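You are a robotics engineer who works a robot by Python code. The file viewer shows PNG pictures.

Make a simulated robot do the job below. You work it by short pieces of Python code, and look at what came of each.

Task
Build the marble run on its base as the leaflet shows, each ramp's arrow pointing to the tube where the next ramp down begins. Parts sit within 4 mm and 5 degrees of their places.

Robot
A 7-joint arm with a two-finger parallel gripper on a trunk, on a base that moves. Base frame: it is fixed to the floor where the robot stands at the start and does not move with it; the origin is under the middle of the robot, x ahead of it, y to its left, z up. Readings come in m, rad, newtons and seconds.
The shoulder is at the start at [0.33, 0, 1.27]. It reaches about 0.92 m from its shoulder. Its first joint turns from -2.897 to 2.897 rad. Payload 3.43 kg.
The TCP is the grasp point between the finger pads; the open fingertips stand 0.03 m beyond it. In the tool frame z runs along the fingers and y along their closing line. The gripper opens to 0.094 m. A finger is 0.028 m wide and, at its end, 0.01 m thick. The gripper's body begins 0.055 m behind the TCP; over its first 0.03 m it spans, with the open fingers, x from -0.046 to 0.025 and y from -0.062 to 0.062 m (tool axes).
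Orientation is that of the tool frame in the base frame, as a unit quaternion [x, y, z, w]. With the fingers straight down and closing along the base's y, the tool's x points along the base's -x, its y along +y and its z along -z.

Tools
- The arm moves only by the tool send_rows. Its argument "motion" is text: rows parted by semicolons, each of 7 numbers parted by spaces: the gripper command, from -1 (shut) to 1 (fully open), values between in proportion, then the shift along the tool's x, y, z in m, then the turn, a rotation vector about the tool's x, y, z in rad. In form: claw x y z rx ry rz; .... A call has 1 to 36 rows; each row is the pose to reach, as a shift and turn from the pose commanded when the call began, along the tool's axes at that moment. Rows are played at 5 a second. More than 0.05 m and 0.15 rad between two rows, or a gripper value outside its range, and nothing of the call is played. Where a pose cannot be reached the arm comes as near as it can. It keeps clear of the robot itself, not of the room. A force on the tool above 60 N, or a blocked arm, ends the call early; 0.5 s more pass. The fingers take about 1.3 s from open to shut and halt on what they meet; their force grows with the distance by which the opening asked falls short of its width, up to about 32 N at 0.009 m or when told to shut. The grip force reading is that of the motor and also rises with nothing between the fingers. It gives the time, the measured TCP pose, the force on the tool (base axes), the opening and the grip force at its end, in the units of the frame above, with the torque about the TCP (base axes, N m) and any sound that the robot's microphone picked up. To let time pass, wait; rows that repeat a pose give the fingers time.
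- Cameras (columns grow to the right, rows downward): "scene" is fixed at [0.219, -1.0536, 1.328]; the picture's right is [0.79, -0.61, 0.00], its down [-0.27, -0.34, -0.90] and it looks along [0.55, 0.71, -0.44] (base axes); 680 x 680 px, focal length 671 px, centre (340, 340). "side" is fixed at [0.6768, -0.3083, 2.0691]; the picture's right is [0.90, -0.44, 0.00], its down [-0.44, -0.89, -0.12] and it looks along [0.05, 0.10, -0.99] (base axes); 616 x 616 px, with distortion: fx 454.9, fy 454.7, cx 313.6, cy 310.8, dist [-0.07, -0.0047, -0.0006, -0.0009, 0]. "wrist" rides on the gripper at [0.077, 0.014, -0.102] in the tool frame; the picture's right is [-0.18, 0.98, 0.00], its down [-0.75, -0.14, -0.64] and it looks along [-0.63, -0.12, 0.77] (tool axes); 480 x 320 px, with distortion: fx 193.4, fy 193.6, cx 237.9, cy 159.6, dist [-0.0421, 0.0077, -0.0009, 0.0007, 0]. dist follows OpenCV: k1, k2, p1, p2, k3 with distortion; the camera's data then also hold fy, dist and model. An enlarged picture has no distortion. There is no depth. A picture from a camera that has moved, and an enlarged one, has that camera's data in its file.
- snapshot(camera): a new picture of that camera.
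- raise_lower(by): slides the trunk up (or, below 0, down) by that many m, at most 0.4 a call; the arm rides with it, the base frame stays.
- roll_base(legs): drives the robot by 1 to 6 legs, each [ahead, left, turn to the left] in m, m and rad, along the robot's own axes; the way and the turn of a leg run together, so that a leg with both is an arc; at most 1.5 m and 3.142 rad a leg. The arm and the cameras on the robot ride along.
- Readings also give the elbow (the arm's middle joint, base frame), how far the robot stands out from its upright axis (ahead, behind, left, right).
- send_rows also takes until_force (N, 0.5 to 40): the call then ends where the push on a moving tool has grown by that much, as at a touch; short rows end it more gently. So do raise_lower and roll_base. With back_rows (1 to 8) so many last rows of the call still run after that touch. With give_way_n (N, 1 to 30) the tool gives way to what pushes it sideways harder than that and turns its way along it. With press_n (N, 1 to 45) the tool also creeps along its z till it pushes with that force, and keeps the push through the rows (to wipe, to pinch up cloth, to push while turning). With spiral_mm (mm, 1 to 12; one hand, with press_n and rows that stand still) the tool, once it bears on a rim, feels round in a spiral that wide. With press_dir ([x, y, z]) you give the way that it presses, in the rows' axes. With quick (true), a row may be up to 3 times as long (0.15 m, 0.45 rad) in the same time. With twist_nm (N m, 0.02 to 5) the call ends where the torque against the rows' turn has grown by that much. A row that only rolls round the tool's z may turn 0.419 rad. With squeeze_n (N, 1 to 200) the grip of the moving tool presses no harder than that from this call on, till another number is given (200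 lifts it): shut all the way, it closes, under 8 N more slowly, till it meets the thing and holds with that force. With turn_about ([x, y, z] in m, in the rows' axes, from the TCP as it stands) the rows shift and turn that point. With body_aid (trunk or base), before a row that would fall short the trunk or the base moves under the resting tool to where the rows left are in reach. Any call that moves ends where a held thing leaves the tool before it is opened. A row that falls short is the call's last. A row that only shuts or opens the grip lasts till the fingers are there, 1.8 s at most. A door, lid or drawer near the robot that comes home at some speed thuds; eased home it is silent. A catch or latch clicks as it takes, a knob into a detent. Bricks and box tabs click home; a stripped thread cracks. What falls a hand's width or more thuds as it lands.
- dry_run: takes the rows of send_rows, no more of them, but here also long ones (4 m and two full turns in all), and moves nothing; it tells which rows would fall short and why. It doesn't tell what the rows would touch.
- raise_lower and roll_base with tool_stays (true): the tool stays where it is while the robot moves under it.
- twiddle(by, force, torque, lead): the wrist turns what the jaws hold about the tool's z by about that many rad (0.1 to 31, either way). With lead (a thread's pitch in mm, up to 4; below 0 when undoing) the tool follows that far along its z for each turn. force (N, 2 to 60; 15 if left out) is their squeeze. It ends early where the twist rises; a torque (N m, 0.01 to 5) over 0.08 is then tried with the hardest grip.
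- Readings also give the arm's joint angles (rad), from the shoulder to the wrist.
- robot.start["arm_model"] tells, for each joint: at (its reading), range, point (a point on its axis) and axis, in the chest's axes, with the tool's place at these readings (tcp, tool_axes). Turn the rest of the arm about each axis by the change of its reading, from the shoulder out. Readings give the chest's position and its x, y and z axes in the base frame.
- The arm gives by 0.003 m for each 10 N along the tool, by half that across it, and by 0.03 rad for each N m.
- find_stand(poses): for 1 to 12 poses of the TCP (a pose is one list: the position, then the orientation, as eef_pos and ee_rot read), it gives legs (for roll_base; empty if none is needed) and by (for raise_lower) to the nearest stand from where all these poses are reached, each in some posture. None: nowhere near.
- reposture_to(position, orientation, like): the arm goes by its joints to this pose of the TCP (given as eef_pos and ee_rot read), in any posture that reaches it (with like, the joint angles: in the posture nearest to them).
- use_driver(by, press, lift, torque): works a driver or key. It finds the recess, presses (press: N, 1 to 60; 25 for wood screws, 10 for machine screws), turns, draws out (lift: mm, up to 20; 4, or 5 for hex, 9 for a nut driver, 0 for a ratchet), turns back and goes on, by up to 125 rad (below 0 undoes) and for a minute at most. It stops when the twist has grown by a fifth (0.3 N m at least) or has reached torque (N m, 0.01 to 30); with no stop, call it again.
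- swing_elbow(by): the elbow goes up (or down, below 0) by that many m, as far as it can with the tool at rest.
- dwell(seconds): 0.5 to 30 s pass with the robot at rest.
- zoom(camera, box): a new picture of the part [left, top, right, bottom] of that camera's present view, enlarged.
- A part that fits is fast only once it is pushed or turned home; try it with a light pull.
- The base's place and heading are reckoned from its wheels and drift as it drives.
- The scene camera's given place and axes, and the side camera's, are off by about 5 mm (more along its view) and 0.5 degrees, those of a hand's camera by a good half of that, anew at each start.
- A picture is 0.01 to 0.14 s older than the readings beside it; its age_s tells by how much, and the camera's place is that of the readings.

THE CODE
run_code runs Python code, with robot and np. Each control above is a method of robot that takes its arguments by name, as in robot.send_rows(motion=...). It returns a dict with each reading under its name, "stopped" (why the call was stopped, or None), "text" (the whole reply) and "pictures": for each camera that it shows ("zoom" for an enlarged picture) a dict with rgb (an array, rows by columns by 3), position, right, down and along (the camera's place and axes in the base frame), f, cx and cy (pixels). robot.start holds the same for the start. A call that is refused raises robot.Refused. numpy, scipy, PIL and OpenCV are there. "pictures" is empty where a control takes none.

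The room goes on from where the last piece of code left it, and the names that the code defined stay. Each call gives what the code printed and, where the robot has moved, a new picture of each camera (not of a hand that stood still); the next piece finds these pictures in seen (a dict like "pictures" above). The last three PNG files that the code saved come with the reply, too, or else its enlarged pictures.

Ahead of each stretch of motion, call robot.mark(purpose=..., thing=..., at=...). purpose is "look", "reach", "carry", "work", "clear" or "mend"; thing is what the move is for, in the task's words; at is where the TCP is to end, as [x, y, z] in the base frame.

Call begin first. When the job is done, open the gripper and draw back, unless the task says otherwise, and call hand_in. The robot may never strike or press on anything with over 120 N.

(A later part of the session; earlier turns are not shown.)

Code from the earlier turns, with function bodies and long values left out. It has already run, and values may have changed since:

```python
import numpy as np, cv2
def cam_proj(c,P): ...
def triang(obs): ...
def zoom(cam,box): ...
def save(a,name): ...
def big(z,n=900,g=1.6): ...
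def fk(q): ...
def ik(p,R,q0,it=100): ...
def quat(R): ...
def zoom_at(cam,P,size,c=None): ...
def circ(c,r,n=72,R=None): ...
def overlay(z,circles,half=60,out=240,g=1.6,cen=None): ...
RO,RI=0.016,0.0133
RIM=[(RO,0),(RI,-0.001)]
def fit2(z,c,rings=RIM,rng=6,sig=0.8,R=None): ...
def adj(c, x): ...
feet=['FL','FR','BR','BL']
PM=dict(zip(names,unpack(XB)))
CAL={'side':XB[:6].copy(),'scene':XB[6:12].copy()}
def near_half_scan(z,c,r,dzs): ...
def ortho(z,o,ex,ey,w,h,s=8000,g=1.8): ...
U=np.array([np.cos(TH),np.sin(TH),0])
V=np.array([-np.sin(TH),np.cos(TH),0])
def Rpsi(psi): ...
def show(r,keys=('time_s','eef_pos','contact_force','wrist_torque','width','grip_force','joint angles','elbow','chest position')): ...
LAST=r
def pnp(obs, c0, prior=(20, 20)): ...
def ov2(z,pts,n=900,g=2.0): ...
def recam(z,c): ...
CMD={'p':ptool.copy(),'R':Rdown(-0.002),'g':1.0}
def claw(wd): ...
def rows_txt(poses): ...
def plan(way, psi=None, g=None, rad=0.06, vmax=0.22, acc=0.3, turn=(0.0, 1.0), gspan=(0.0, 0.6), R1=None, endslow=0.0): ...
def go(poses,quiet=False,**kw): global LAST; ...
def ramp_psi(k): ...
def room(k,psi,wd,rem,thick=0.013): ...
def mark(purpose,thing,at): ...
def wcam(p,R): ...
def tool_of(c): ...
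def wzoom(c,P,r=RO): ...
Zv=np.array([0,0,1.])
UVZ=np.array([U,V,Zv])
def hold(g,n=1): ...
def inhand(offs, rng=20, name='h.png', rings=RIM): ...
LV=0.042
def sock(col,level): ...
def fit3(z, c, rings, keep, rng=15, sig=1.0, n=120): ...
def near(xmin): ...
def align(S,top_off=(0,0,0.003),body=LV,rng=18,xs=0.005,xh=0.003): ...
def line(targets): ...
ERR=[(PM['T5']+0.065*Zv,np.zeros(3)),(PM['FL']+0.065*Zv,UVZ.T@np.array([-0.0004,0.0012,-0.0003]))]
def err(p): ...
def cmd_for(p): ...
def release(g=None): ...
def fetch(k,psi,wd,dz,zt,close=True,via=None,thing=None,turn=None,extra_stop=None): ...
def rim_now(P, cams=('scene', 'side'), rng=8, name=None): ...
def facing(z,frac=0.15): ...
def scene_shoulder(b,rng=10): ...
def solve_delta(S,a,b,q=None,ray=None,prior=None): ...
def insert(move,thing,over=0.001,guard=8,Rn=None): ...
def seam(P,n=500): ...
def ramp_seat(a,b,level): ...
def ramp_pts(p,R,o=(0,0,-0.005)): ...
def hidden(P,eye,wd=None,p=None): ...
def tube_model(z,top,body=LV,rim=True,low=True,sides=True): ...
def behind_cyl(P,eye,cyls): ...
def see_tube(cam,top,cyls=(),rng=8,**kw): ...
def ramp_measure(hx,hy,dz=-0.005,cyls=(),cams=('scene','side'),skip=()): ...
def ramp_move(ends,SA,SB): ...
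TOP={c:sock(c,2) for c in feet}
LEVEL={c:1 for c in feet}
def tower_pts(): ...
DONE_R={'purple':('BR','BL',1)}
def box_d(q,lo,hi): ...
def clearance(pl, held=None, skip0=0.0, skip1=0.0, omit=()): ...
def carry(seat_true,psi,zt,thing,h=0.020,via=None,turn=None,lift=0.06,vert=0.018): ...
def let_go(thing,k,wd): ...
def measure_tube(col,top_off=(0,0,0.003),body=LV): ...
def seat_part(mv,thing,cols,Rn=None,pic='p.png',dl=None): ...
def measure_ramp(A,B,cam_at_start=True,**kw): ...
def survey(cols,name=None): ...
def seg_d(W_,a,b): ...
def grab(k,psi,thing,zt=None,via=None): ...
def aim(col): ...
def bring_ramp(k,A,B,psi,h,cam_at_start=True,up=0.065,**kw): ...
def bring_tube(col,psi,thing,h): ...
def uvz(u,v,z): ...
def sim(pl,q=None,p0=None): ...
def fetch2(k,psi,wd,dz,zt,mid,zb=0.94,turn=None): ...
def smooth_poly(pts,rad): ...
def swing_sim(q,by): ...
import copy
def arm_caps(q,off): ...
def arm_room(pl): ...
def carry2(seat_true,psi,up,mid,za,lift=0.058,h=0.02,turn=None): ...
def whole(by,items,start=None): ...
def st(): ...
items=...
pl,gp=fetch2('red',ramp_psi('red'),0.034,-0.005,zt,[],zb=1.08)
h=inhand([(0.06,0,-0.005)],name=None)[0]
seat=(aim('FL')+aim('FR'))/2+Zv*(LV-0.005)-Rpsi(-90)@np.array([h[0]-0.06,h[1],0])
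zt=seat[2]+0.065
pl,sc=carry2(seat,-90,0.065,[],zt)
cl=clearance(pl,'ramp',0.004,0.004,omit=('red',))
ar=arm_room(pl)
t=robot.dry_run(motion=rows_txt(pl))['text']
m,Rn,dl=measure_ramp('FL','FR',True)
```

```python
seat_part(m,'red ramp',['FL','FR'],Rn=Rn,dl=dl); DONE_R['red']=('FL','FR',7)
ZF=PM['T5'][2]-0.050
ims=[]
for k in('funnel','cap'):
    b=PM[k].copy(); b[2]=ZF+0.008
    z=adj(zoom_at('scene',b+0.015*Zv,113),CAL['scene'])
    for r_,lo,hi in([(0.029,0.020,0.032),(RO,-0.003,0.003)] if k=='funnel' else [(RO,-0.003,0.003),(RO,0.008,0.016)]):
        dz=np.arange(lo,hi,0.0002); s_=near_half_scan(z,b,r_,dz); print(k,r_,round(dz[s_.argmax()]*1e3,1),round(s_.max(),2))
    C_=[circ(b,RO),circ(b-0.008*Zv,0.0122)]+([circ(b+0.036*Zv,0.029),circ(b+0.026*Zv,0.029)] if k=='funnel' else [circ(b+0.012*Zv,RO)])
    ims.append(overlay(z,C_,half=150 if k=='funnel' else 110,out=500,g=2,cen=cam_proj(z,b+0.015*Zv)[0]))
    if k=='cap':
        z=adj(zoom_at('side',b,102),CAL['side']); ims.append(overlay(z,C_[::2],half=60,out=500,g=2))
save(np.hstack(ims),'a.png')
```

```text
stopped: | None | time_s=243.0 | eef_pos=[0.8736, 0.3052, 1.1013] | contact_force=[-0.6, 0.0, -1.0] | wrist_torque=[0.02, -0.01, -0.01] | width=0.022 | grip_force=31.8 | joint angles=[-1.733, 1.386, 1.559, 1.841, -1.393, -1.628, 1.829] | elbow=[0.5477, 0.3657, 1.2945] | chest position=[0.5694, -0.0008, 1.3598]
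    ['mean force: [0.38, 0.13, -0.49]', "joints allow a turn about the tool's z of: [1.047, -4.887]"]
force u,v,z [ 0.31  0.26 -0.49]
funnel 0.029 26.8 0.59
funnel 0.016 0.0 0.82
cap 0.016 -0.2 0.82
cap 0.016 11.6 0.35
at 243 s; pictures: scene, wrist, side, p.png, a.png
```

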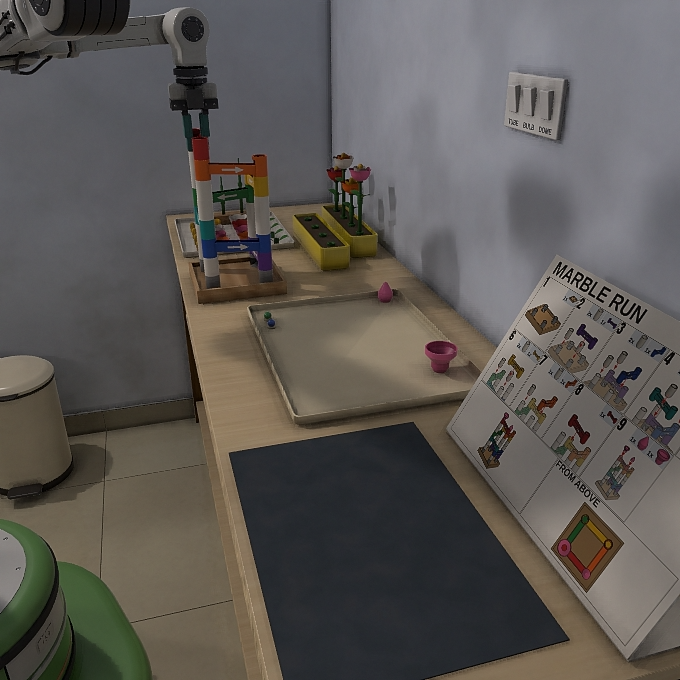

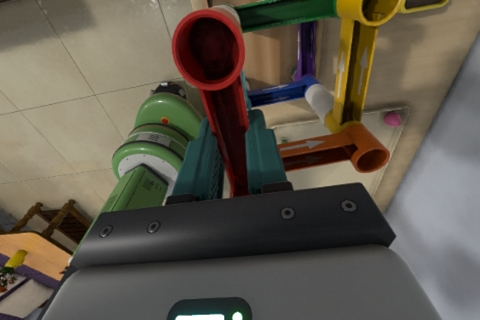

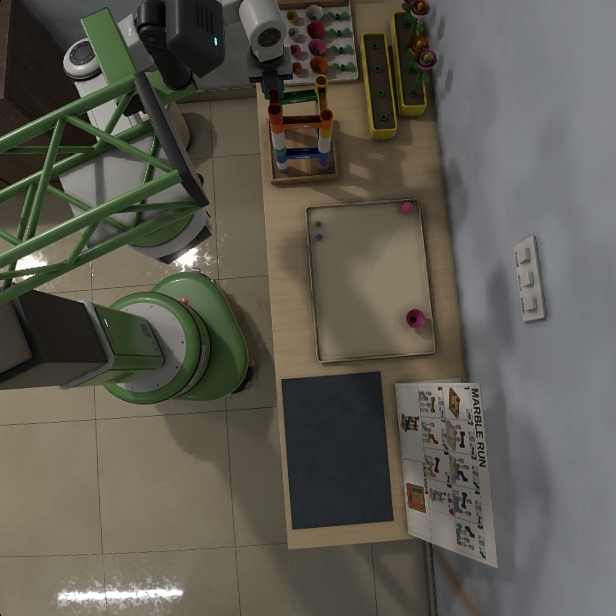

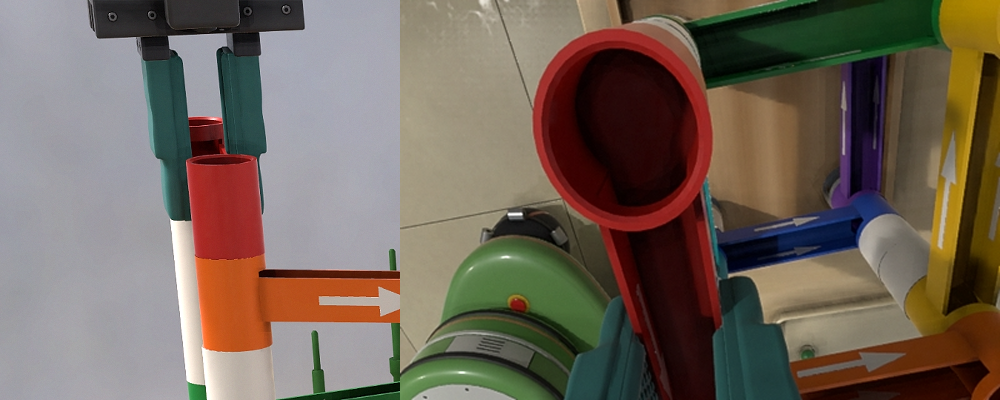

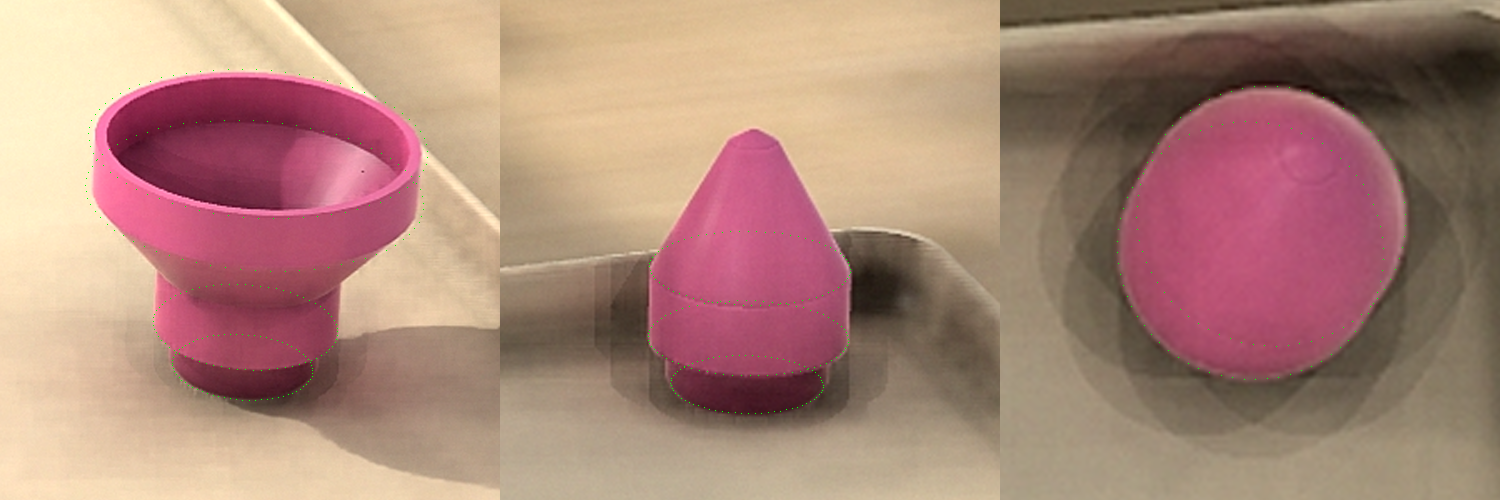

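```python
FRIM=[(0.028,0),(0.026,0)]
obs=[]
for cam in('scene','side'):
    z=adj(zoom_at(cam,PM['funnel'],113 if cam=='scene' else 102),CAL[cam]); q,s=fit2(z,PM['funnel'],FRIM); obs.append((z,cam_proj(z,q)[0])); print(s)
pf,e=triang(obs); print(UVZ@(pf-PM['funnel'])*1e3,e,pf[2]-ZF); PM['funnel']=pf
cb=PM['cap'].copy(); cb[2]=ZF
zA=adj(zoom_at('side',cb,102),CAL['side']); zB=adj(zoom_at('scene',cb,113),CAL['scene'])
ims=[]
for hgt in(0.0,0.012):
    row=[]
    for z in(zA,zB):
        im=ortho(z,cb+hgt*Zv-0.05*U+0.05*V,U,-V,0.11,0.10,s=4000,g=1.7)
        for i in range(-4,6): cv2.line(im,(200+i*40,0),(200+i*40,400),(255,0,0) if i==0 else (90,90,255),1); cv2.line(im,(0,200+i*40),(440,200+i*40),(255,0,0) if i==0 else (90,90,255),1)
        row.append(im)
    ims+=row
save(np.hstack(ims),'a.png')
```

```text
1.0377964163369207
0.9650104054388573
[0.1391 0.0963 0.0076] [0.0001, 0.0001] 0.04394045945923952
at 243 s; pictures: a.png
```

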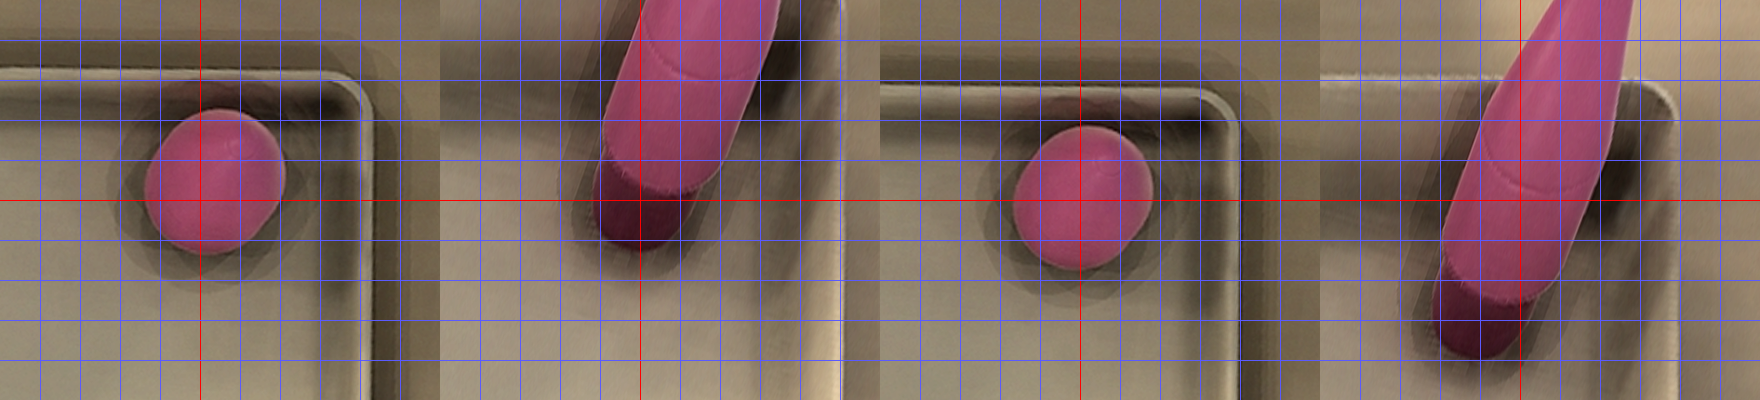

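```python
let_go('red ramp','red',0.036)
zt=CMD['p'][2]+0.075
pl,gp=fetch2('funnel',-90,0.068,0.012,zt,[],zb=1.12)
cl=clearance(pl,None,0.004,0.004); ar=arm_room(pl); print(len(pl),cl,ar); assert cl[0]>0.012 and ar[0][0]>0.06
mark('reach','funnel',gp); HELD='funnel'
r=go(pl); h=inhand([(0,0,0.012)],rings=FRIM,name='h.png')[0]
survey(feet,'s.png')
```

```text
29 (np.float64(0.027456707355944705), array([0.721, 0.57 , 1.163])) ((0.105, 1, array([0.912, 0.259, 1.142])), 'end elbow', array([ 0.881, -0.046,  1.163]), 'q', array([ 0.01,  1.02,  1.68,  0.97, -1.15, -1.19,  0.84]))
stopped: | None | time_s=250.7 | eef_pos=[0.9934, -0.3192, 0.8197] | contact_force=[-0.7, 0.0, 1.7] | wrist_torque=[-0.03, 0.01, -0.01] | width=0.0547 | grip_force=31.9 | joint angles=[0.007, 1.014, 1.676, 0.969, -1.145, -1.192, 0.845] | elbow=[0.8828, -0.0401, 1.1608] | chest position=[0.5695, -0.001, 1.3599]
    ['mean force: [0.22, -0.01, 0.45]', "joints allow a turn about the tool's z of: [2.094, -4.014]"]
in hand [-0.95 -0.12 12.  ] 0.95
FL 7 [ 0.61 -0.84 -0.05] ['scene', 'side'] | FR 7 [ 0.54 -0.98 -0.04] ['scene', 'side'] | BR 6 [ 0.12 -1.42 -0.04] ['scene', 'side'] | BL 5 [-0.88 -1.18  0.1 ] ['scene', 'side'] |
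at 251 s; pictures: scene, wrist, side, h.png, s.png
```

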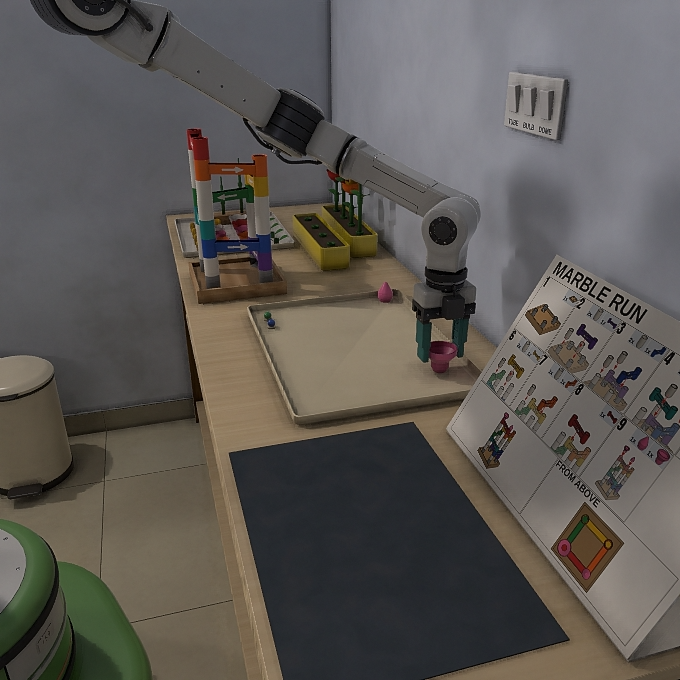

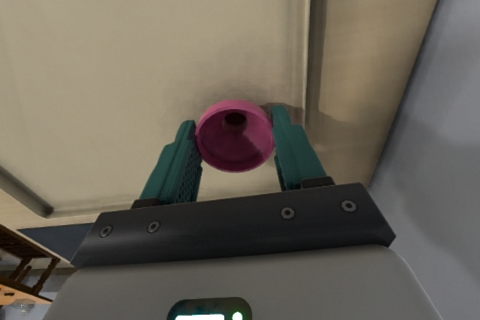

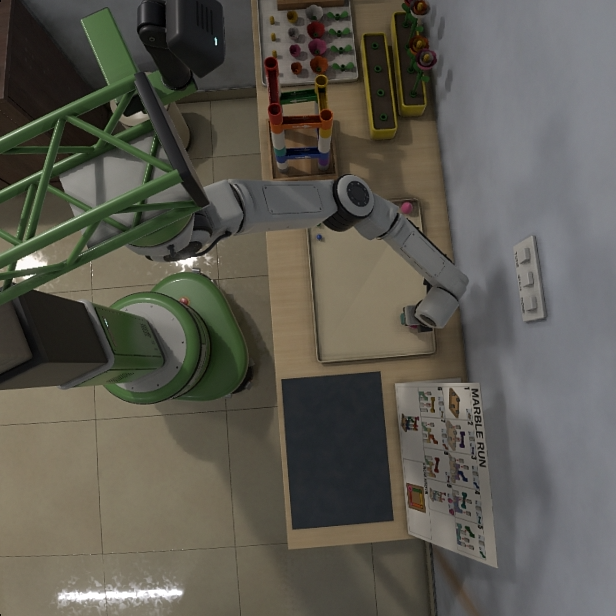

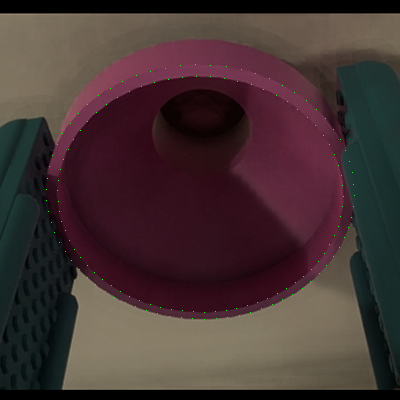

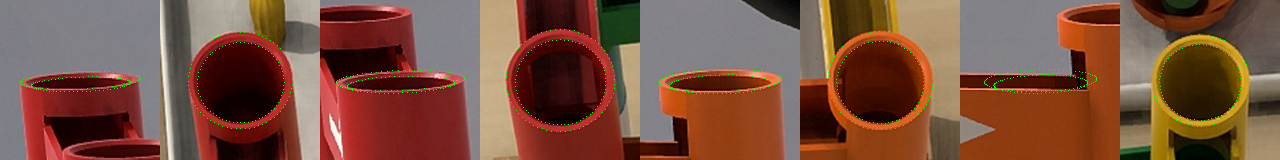

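```python
TOP['BL']=sock('BL',6)+UVZ.T@np.array([0.00038,-0.00132,0])
def wall_room(pl):
    q=np.array(LAST['joint angles']); off=CMD['p']-fk(q)[0]; m=0
    for g,p,R in pl:
        q,e=ik(p-off,R,q,30); m=max(m,max(max(a@U,b@U)+r_ for a,b,r_ in arm_caps(q,off)))
    return round(1.175-m,3)
seat=aim('FL')+Zv*(0.036+0.012)-Rpsi(-90)@(h*[1,1,0]); zt=seat[2]+0.065
pl,sc=carry2(seat,-90,0.065,[],zt-0.02,lift=0.04)
cl=clearance(pl,'tube',0.004,0.004,omit=('funnel',)); ar=arm_room(pl); print(len(pl),cl,ar,wall_room(pl)); sim(pl); assert cl[0]>0.025 and ar[0][0]>0.06 and wall_room(pl)>0.015
t=robot.dry_run(motion=rows_txt(pl))['text']; print(t); assert 'every row' in t
mark('carry','funnel',sc)
r=go(pl)
def st(): LEVEL['FL']+=1
for by in(0,0.1,0.15,0.18): whole(by,[('cap',-90,-.0045,sock('FR',8)+0.032*Zv,-90,[])],st)
```

```text
27 (np.float64(0.04452826296011118), array([0.713, 0.642, 1.204])) ((0.129, 1, array([0.891, 0.32 , 1.209])), 'end elbow', array([0.571, 0.362, 1.31 ]), 'q', array([-1.66,  1.41,  1.35,  1.63, -1.42, -1.8 ,  2.  ])) 0.034
q min [-1.66  1.02  1.29  1.   -1.58 -1.87  0.6 ] max [-0.    1.51  1.68  2.03 -1.14 -1.2   2.  ] step [0.12 0.06 0.04 0.1  0.06 0.07 0.14]
every row is in reach
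stopped: | None | time_s=256.5 | eef_pos=[0.8946, 0.3612, 1.1744] | contact_force=[0.4, 0.1, 0.0] | wrist_torque=[0.02, 0.02, 0.0] | width=0.0547 | grip_force=31.8 | joint angles=[-1.679, 1.524, 1.456, 1.635, -1.529, -1.691, 1.981] | elbow=[0.5686, 0.3714, 1.3399] | chest position=[0.5698, 0.0012, 1.3551]
    ["joints allow a turn about the tool's z of: [0.873, -5.061]"]
swing 0 [-1.68  1.52  1.46  1.64 -1.53 -1.69  1.98]
   cap 0 (0.035, 2, array([1.062, 0.378, 0.81 ])) [0.865 0.108 1.161]
   cap 1 (0.034, 2, array([1.062, 0.378, 0.81 ])) [0.546 0.365 1.325]
swing 0.1 [-1.67  1.83  1.79  1.64 -1.82 -1.35  2.02]
   cap 0 (0.058, 2, array([1.062, 0.378, 0.804])) [0.886 0.104 1.195]
   cap 1 (0.061, 2, array([1.062, 0.378, 0.81 ])) [0.551 0.346 1.458]
swing 0.15 [-1.63  1.99  1.97  1.65 -1.99 -1.18  2.08]
   cap 0 (0.074, 2, array([1.062, 0.378, 0.804])) [0.897 0.097 1.212]
   cap 1 (0.076, 2, array([1.062, 0.378, 0.81 ])) [0.572 0.327 1.521]
swing 0.18 [-1.58  2.09  2.11  1.67 -2.11 -1.06  2.14]
   cap 0 (0.086, 2, array([1.062, 0.378, 0.804])) [0.904 0.091 1.224]
   cap 1 (0.089, 2, array([1.062, 0.378, 0.81 ])) [0.577 0.319 1.534]
at 257 s; pictures: scene, wrist, side
```

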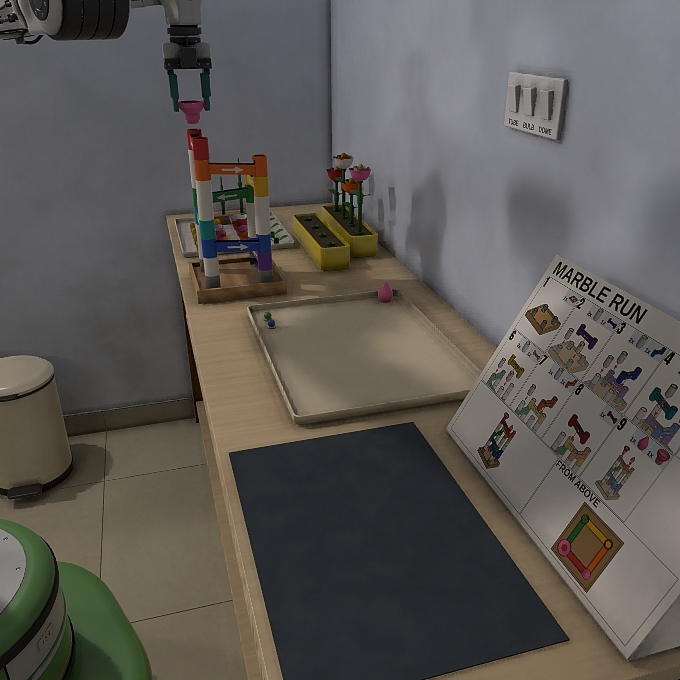

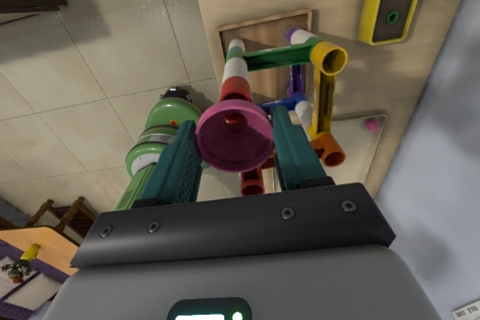

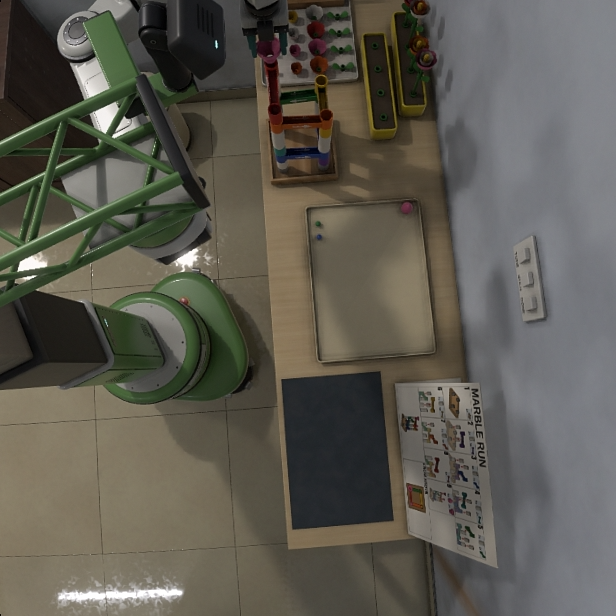

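```python
mark('carry','funnel',sc)
r=robot.swing_elbow(by=0.10); LAST=r; show(r); print([l for l in r['text'].split('\n') if 'elbow' in l or 'short' in l])
h=inhand([(0,0,0.012)],rings=FRIM,name=None)[0]
top=CMD['p']+err(CMD['p'])+CMD['R']@h; sh=top-0.036*Zv
q,ray,sq,im=scene_shoulder(sh); print('scene',UVZ@(q-sh)*1e3,sq)
z=adj(zoom_at('side',top,102),CAL['side'])
keep=lambda P,c: ~hidden(P,z['position'])
q2,s2,Ps=fit3(z,top,FRIM,keep,rng=8); print('side',UVZ@(q2-top)*1e3,s2,len(Ps))
c=wcam(CMD['p']+err(CMD['p']),CMD['R'])
save(np.hstack([im,overlay(z,[Ps],half=110,out=480,g=2),ov2(recam(zoom('wrist',[172,60,292,140]),c),np.vstack([circ(TOP['FL'],RO),circ(TOP['FL'],RI)]),720,1.5)]),'m.png')
```

```text
stopped: | None | time_s=257.2 | eef_pos=[0.8945, 0.3608, 1.1749] | contact_force=[-1.0, -1.1, -0.3] | wrist_torque=[0.01, 0.0, -0.01] | width=0.0547 | grip_force=31.9 | joint angles=[-1.682, 1.56, 1.491, 1.637, -1.564, -1.653, 1.979] | elbow=[0.566, 0.3704, 1.3534] | chest position=[0.5704, -0.0007, 1.3544]
['elbow: [0.566, 0.3704, 1.3534]']
in hand [-1.02 -0.13 12.  ] 0.98
scene [0.2042 0.0146 0.249 ] 0.9532066234196022
side [ 0.0292 -0.1299  0.    ] 0.8596878656189623 96
at 257 s; pictures: scene, wrist, side, m.png
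```

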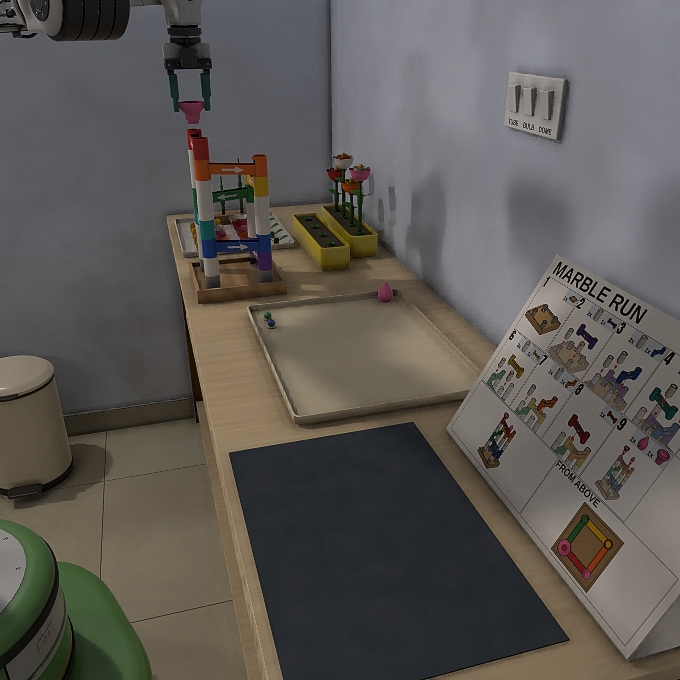

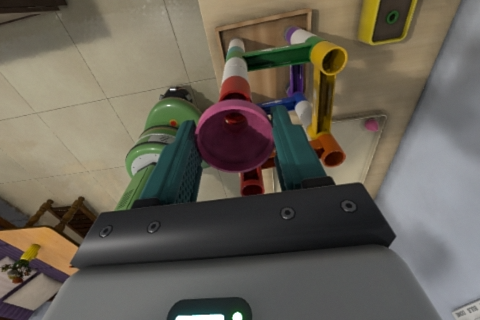

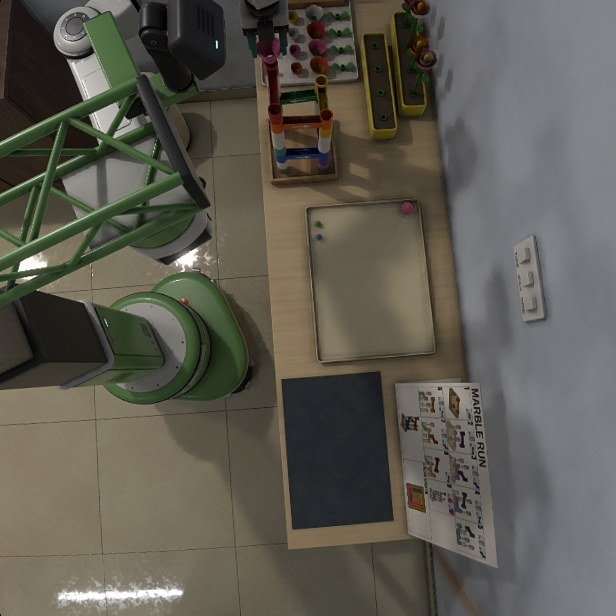

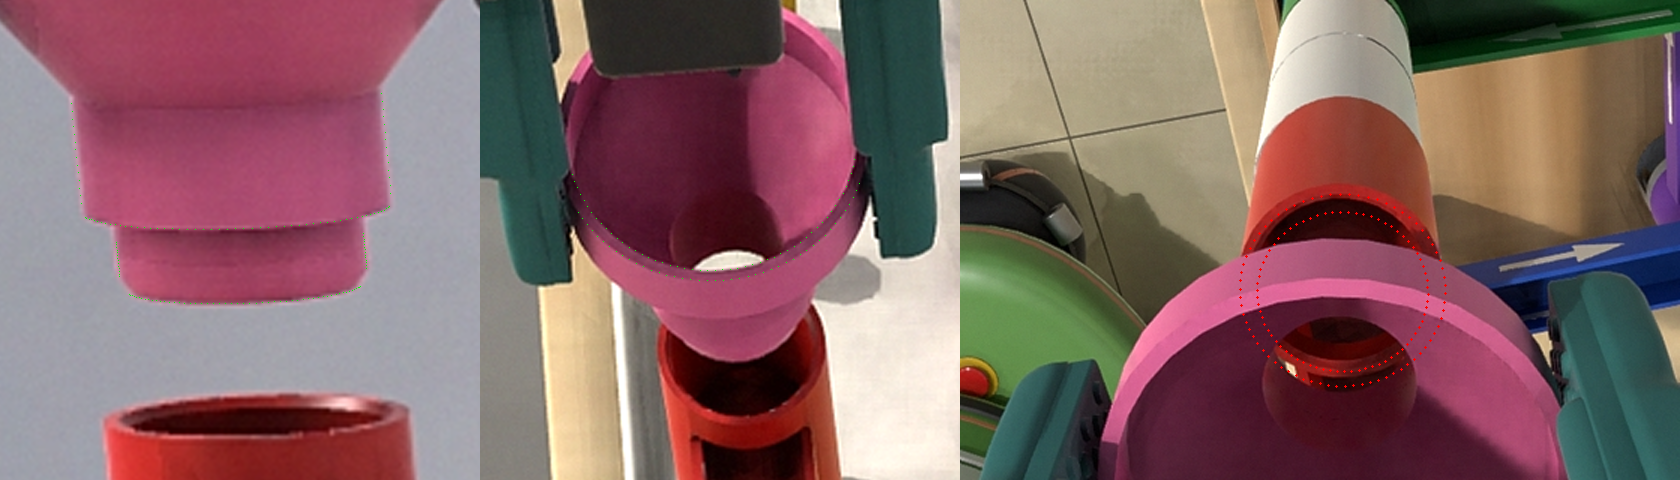

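```python
e0=err(CMD['p']); c=wcam(CMD['p']+e0,CMD['R'])
zw=recam(zoom('wrist',[193,72,274,126]),c)
a,sa,Pa=fit3(zw,TOP['FL'],RIM,near(0.0085),rng=16); print('socket in wrist',UVZ@(a-TOP['FL'])*1e3,sa)
lo,sl,Pl=fit3(zw,top-0.0095*Zv,[(0.028,0)],near(0.018),rng=12); print('lower rim edge',UVZ@(lo-top)*1e3,sl)
# funnel size in the wrist picture gives its depth in the hand
zf=wzoom(c,top,0.028)
for dz in(-0.002,-0.001,0,0.001,0.002):
    qq,ss=fit2(zf,top+dz*Zv,FRIM,rng=10); print(dz,np.round(UVZ@(qq-top)*1e3,2),round(ss,3))
zs_=adj(zoom_at('side',top-0.03*Zv,102),CAL['side'])
q3,s3,P3=fit3(zs_,TOP['FL'],RIM,lambda P,c:(P-c)@V<0.004,rng=6); print('socket in side',UVZ@(q3-TOP['FL'])*1e3,s3)
q4,s4,P4=fit3(zs_,sh,[(RO,0)],facing(zs_,0.3),rng=6); print('shoulder in side',UVZ@(q4-sh)*1e3,s4)
save(np.hstack([ov2(zw,np.vstack([Pa,Pl]),720,1.5),overlay(zs_,[np.vstack([P3,P4])],half=80,out=480,g=2)]),'m.png')
```

```text
socket in wrist [0.0319 1.6401 0.    ] 0.989516402491667
lower rim edge [ 0.0682  0.2906 -9.5   ] 1.4295427480063978
-0.002 [-0.76 -1.63 -2.  ] 0.625
-0.001 [-0.32 -0.73 -1.  ] 0.806
0 [-0.   -0.03  0.  ] 1.048
0.001 [0.17 0.64 1.  ] 0.982
0.002 [0.61 1.48 2.  ] 0.766
socket in side [-0.1707 -0.0741  0.    ] 0.9956621131550851
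shoulder in side [ 0.5725 -1.4917  0.    ] 1.1695789635973706
at 257 s; pictures: m.png
```

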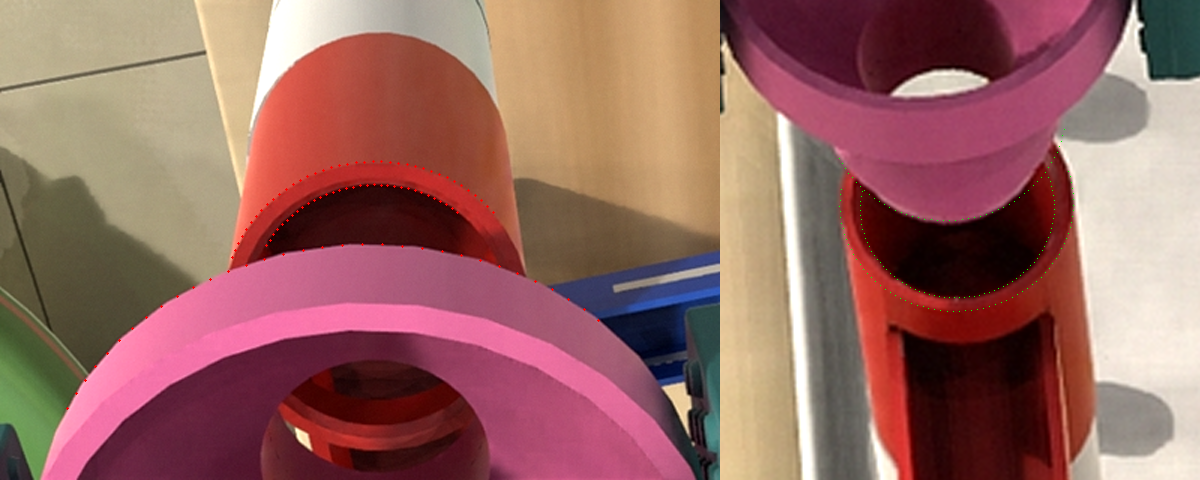

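```python
obs=[(TOP['FL'],zw,a)];ims=[]
for k in('BL','BR','FR'):
    z=wzoom(c,TOP[k]); keep=lambda P,cc: ~hidden(P,c['position'])&(np.linalg.norm(np.cross(P-c['position'],top-c['position']),axis=1)/np.linalg.norm(P-c['position'],axis=1)>0.028)
    try:
        qq,ss,Ps=fit3(z,TOP[k],RIM,keep,rng=18)
    except Exception as ex: print(k,'hidden');continue
    print(k,np.round(UVZ@(qq-TOP[k])*1e3,2),round(ss,2),len(Ps)); ims.append(overlay(z,[Ps],half=150,out=400,cen=cam_proj(z,qq)[0]))
    if ss>0.7: obs.append((TOP[k],z,qq))
c2,x,e=pnp(obs,c,(3,15)); p2,R2=tool_of(c2)
print('rms',e,'tool shift',UVZ@(p2-CMD['p']-e0)*1e3,'tilt mrad',UVZ@x[3:],LAST['ee_rot'],quat(CMD['R']))
for dz in(0,0.0005,0.001):
    qq,ss=fit2(zf,top+dz*Zv,FRIM,rng=10); o=CMD['R'].T@(qq-CMD['p']-e0)
    print(dz,'top',np.round(UVZ@(p2+R2@o-top)*1e3,2),'spigot',np.round(UVZ@(p2+R2@(o+[0,0,0.04])-(top-0.04*Zv))*1e3,2))
save(np.hstack(ims),'m.png')
```

```text
BL [0.03 1.14 0.  ] 1.09 240
BR [0.15 1.5  0.  ] 1.13 131
FR [0.21 0.41 0.  ] 1.25 20
rms 2.5859537400712083 tool shift [-0.2785 -2.1326 -0.3071] tilt mrad [ 5.8097 -2.4037  0.129 ] [0.823, 0.568, 0.0, -0.001] [0.8232 0.5677 0.     0.    ]
0 top [-0.25 -2.09 -0.31] spigot [-0.16 -1.86 -0.31]
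0.0005 top [-0.19 -1.76  0.19] spigot [-0.1  -1.52  0.19]
0.001 top [-0.09 -1.43  0.69] spigot [ 0.01 -1.2   0.69]
at 257 s; pictures: m.png
```

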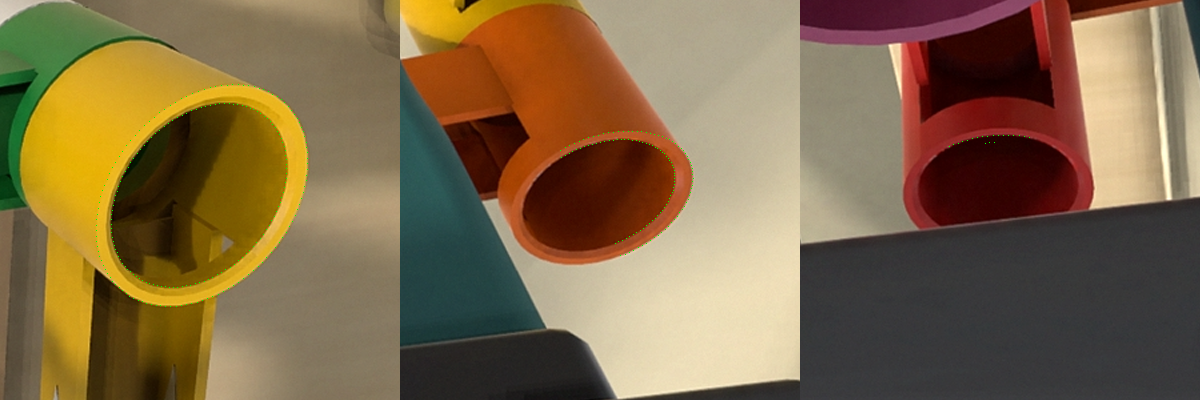

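```python
zs_=adj(zoom_at('side',top-0.025*Zv,44),CAL['side'])
ims=[]
for dv in(0.0,-0.0014):
    t=top+dv*V+0.00025*Zv
    P=np.vstack([circ(t,0.028,100),circ(t,0.026,100),circ(t-0.0095*Zv,0.028,100),circ(t-0.036*Zv,RO,60),circ(t-0.044*Zv,0.012,50)])
    P=P[(P-t)@V<0.002]
    im=big(zs_,800,2.2); s_=800/616
    for p in cam_proj(zs_,P): cv2.circle(im,(int(p[0]*s_),int(p[1]*s_)),1,(0,255,0),-1)
    ims.append(im)
save(np.hstack(ims),'m.png')
```

```text
at 257 s; pictures: m.png
```

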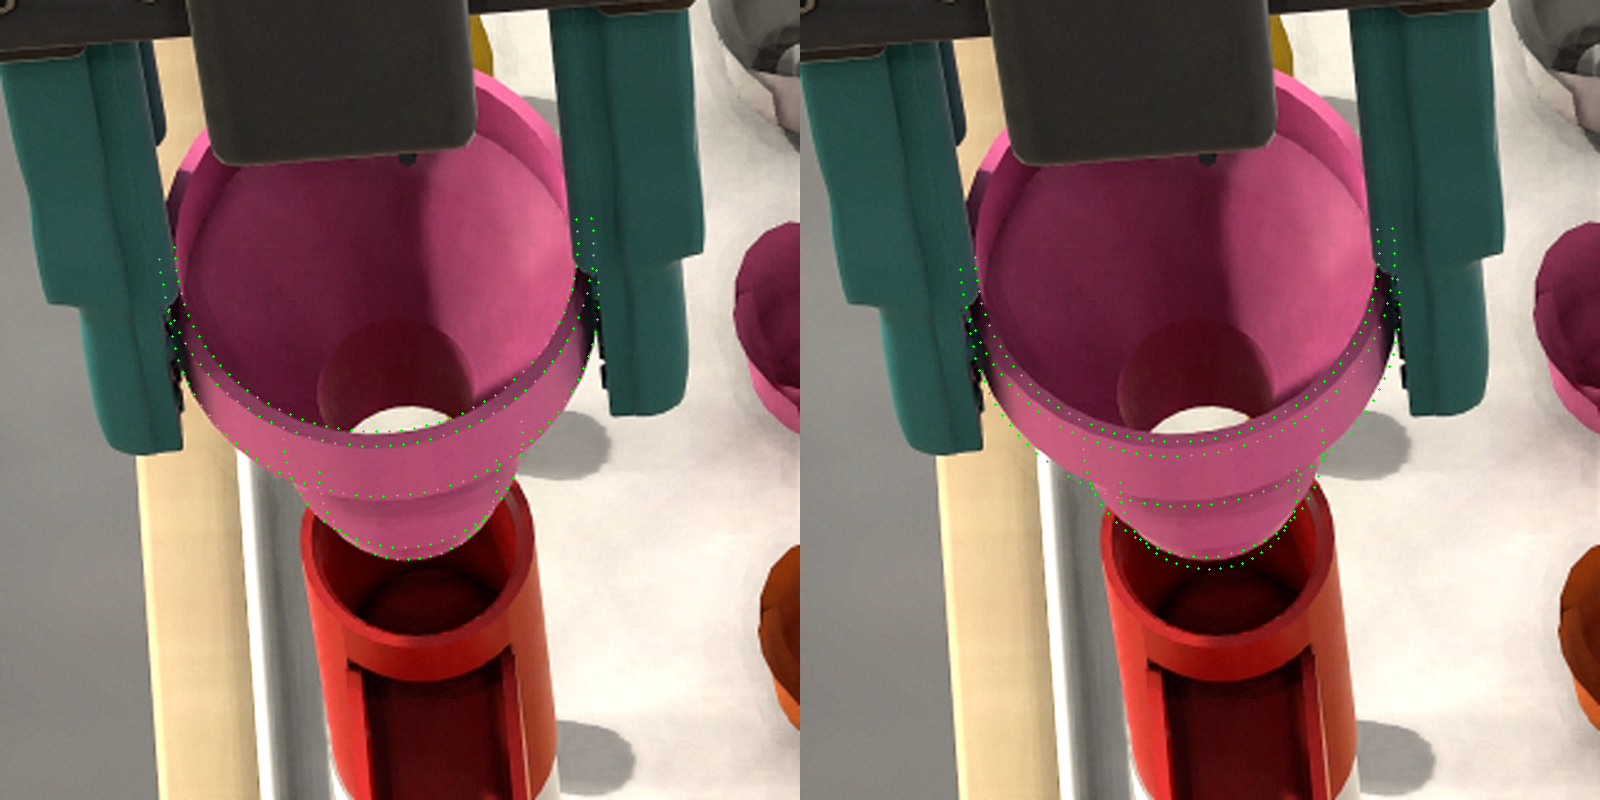

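```python
mv=aim('FL')-(sh+UVZ.T@np.array([0.00015,-0.0005,0.0005])); print(UVZ@mv*1e3)
ERR.append((CMD['p'].copy(),e0+UVZ.T@np.array([0.00015,-0.0005,0.0005])))
r,s=insert(mv,'funnel'); print('force',UVZ@np.array(r['mean force']))
save(np.hstack([big(zoom_at('scene',TOP['FL']+0.005*Zv,60),500,2),big(zoom_at('side',TOP['FL'],60),500,2)]),'p.png')
```

```text
[ -0.1547   0.5488 -20.4813]
stopped: | None | time_s=259.1 | eef_pos=[0.8946, 0.3618, 1.1538] | contact_force=[-0.7, 0.3, 2.0] | wrist_torque=[-0.02, 0.01, 0.02] | width=0.0547 | grip_force=31.4 | joint angles=[-1.682, 1.548, 1.527, 1.632, -1.55, -1.62, 1.984] | elbow=[0.5655, 0.3722, 1.3421] | chest position=[0.569, 0.0004, 1.351]
    ['mean force: [-0.09, -1.15, 2.04]', "joints allow a turn about the tool's z of: [0.873, -5.061]"]
force [ 0.3246 -1.1069  2.04  ]
at 259 s; pictures: scene, wrist, side, p.png
```

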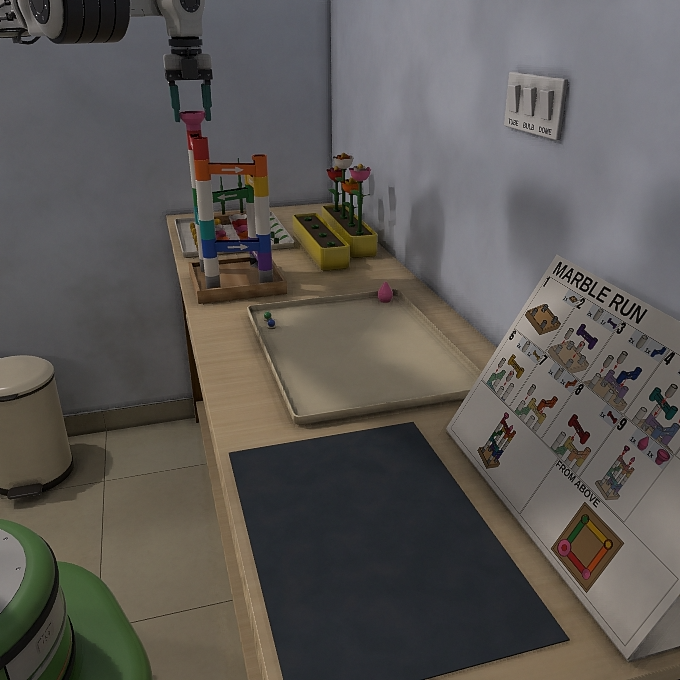

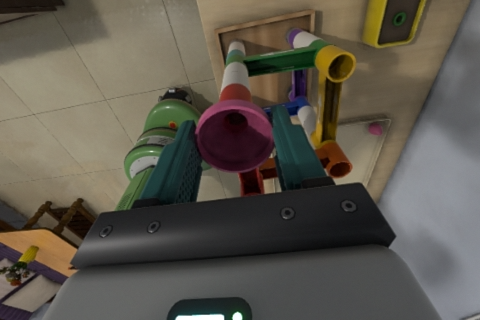

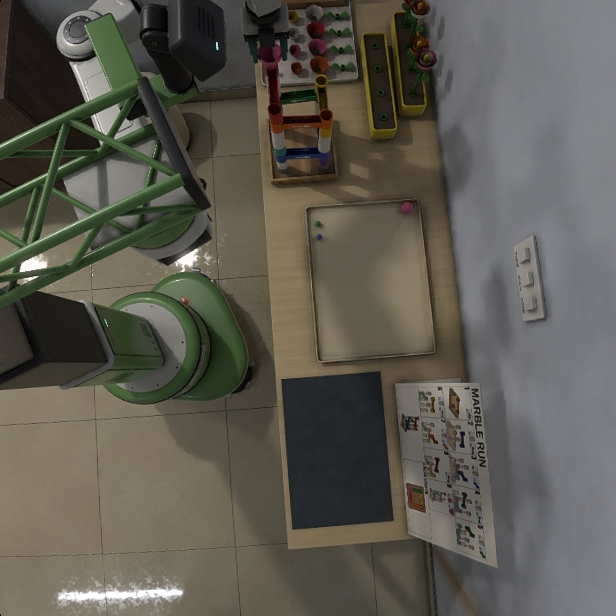

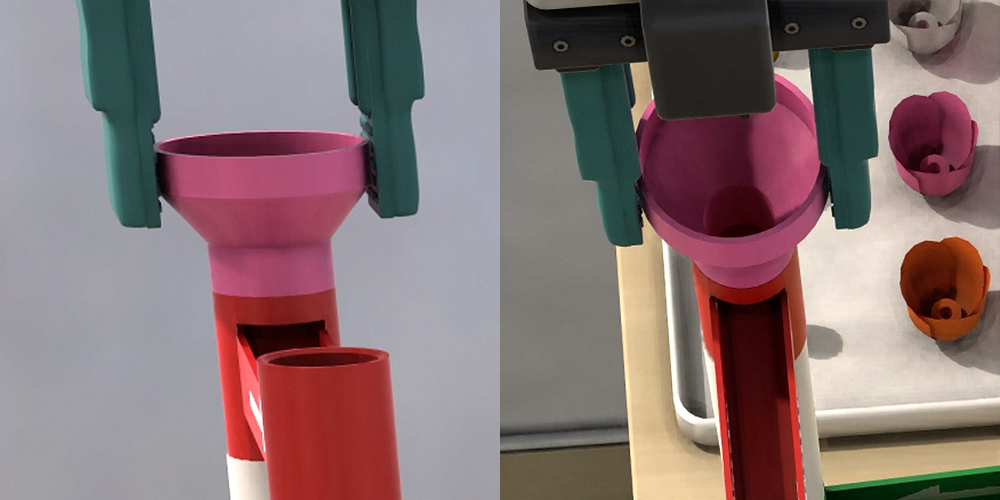

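```python
let_go('funnel','funnel',0.068)
_tp=tower_pts
def tower_pts():
    t=sock('FL',8); return np.vstack([_tp(),circ(t+0.036*Zv,0.028,24),circ(t+0.026*Zv,0.028,24),circ(t+0.012*Zv,RO,16)])
CAPZ=ZF+0.008+0.0015+0.030       # TCP height: fingertips 1.5 mm over the cap's shoulder
capg=PM['cap'].copy(); capg[2]=CAPZ; gp=cmd_for(capg)
zt=CMD['p'][2]+0.06
def to_cap(hstop):
    a=CMD['p'].copy(); a[2]=zt; b=gp.copy(); b[2]=1.15
    return plan([a,b,gp+hstop*Zv],psi=-90,g=claw(0.039),rad=[(0.025,0.08),(0.09,0.15)],gspan=(0.2,1))
for hs in(0.2,0.12,0.07,0.0):
    pl=to_cap(hs); ar=arm_room(pl); print(hs,len(pl),clearance(pl,None,0.004,0.004,omit=('cap',)),ar[0],ar[2],wall_room(pl))
    if hs in(0.12,0.07):
        q=ar[-1]; sv=(copy.deepcopy(CMD),LAST['joint angles']); CMD['p']=pl[-1][1].copy()
        for by in(0.04,0.06,0.08):
            LAST['joint angles']=swing_sim(q,by); p2_=plan([gp],psi=-90,vmax=0.1); print('    swing',by,np.round(LAST['joint angles'],2),arm_room(p2_)[0],wall_room(p2_))
        CMD.update(sv[0]); LAST['joint angles']=sv[1]
```

```text
0.2 18 (np.float64(0.016666153525674438), array([0.713, 0.647, 1.19 ])) (0.075, 1, array([1.062, 0.378, 1.004])) [0.878 0.183 1.272] 0.047
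0.12 20 (np.float64(0.016432672952168853), array([0.713, 0.647, 1.189])) (0.048, 1, array([1.062, 0.378, 0.924])) [0.875 0.164 1.23 ] 0.047
    swing 0.04 [-0.57  1.39  1.98  1.1  -1.59 -1.13  1.36] (0.055, 2, array([1.062, 0.378, 0.804])) 0.05
    swing 0.06 [-0.54  1.45  2.11  1.11 -1.71 -1.05  1.37] (0.065, 2, array([1.062, 0.378, 0.804])) 0.05
    swing 0.08 [-0.5   1.52  2.24  1.11 -1.86 -0.96  1.39] (0.076, 2, array([1.062, 0.378, 0.804])) 0.051
0.07 21 (np.float64(0.01683027850488658), array([0.713, 0.647, 1.19 ])) (0.042, 1, array([1.062, 0.378, 0.881])) [0.873 0.147 1.203] 0.047
    swing 0.04 [-0.52  1.32  2.05  0.99 -1.61 -1.04  1.41] (0.058, 2, array([1.062, 0.378, 0.804])) 0.053
    swing 0.06 [-0.48  1.39  2.2   1.   -1.77 -0.95  1.42] (0.07, 2, array([1.062, 0.378, 0.804])) 0.054
    swing 0.08 [-0.43  1.46  2.36  1.01 -1.94 -0.86  1.45] (0.084, 2, array([1.062, 0.378, 0.804])) 0.056
0.0 22 (np.float64(0.01807434396013627), array([0.714, 0.646, 1.191])) (0.037, 2, array([1.062, 0.378, 0.804])) [0.87  0.11  1.167] 0.047
at 260 s; pictures: scene, wrist, side
```

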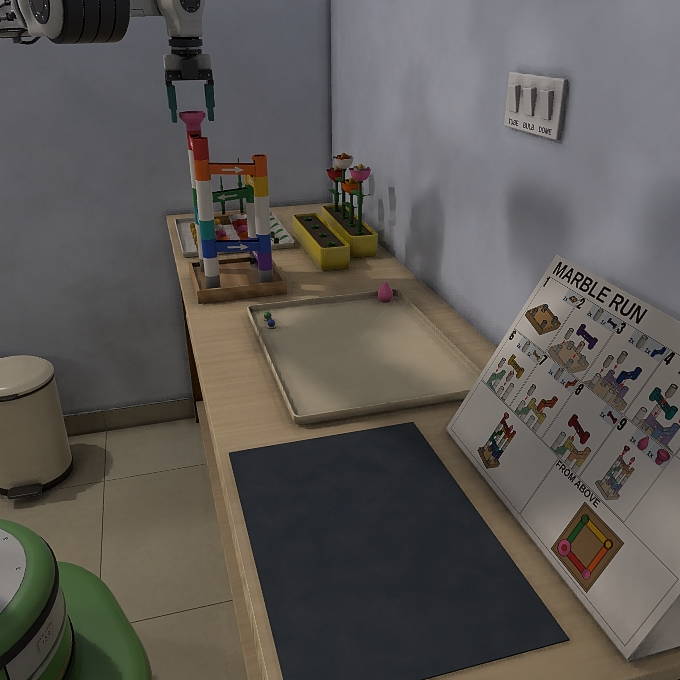

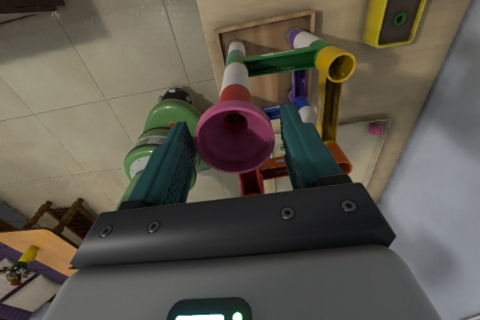

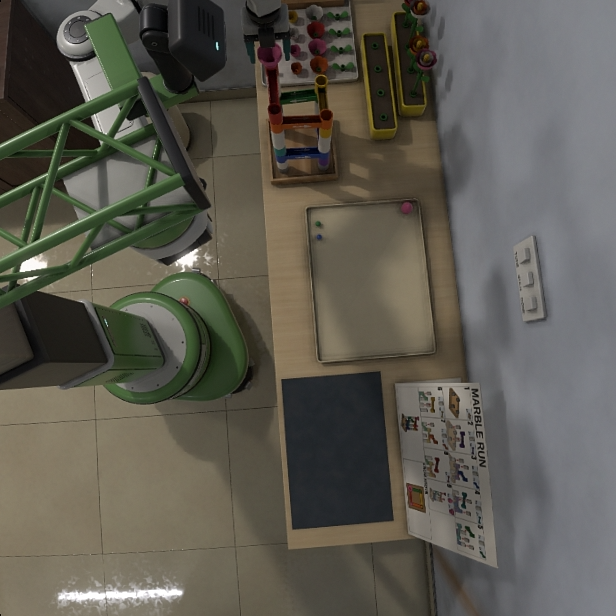

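```python
zt=CMD['p'][2]+0.07
pl=to_cap(0.16); cl=clearance(pl,None,0.004,0.004,omit=('cap',)); ar=arm_room(pl); print(cl,ar); assert cl[0]>0.02 and ar[0][0]>0.055
t=robot.dry_run(motion=rows_txt(pl))['text']; assert 'every row' in t, t
mark('reach','cap',gp); HELD='cap'
r=go(pl)
r=robot.swing_elbow(by=0.08); LAST=r; show(r)
pl=plan([gp],psi=-90,vmax=0.12,endslow=0.04); print(arm_room(pl),wall_room(pl))
c=wcam(CMD['p']+err(CMD['p']),CMD['R']); b=PM['cap'].copy(); b[2]=ZF+0.008
z=recam(zoom_at('wrist',b,81,c),c)
save(ov2(z,np.vstack([circ(b,RO),circ(b+0.012*Zv,RO),circ(PM['cap'],0.0003,4)]),720,1.3),'a.png')
```

```text
(np.float64(0.035705398075499495), array([0.719, 0.643, 1.209])) ((0.06, 1, array([1.062, 0.378, 0.964])), 'end elbow', array([0.877, 0.175, 1.252]), 'q', array([-0.64,  1.31,  1.72,  1.18, -1.38, -1.34,  1.35]))
stopped: | None | time_s=264.6 | eef_pos=[1.1278, -0.0175, 0.9625] | contact_force=[0.7, -0.7, 0.3] | wrist_torque=[-0.04, 0.02, 0.04] | width=0.0386 | grip_force=0.0 | joint angles=[-0.649, 1.185, 1.518, 1.19, -1.194, -1.478, 1.384] | elbow=[0.8655, 0.1759, 1.2145] | chest position=[0.5691, 0.0003, 1.3514]
    ["joints allow a turn about the tool's z of: [1.571, -5.76]"]
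stopped: | None | time_s=265.9 | eef_pos=[1.1279, -0.0174, 0.9629] | contact_force=[0.1, -0.2, 0.3] | wrist_torque=[-0.04, 0.0, -0.03] | width=0.0386 | grip_force=0.1 | joint angles=[-0.595, 1.45, 1.946, 1.178, -1.6, -1.182, 1.333] | elbow=[0.892, 0.1777, 1.292] | chest position=[0.5694, -0.0004, 1.3516]
((0.053, 2, array([1.062, 0.378, 0.804])), 'end elbow', array([0.883, 0.107, 1.189]), 'q', array([-0.45,  1.16,  1.98,  0.76, -1.56, -0.99,  1.54])) 0.048
at 266 s; pictures: scene, wrist, side, a.png
```

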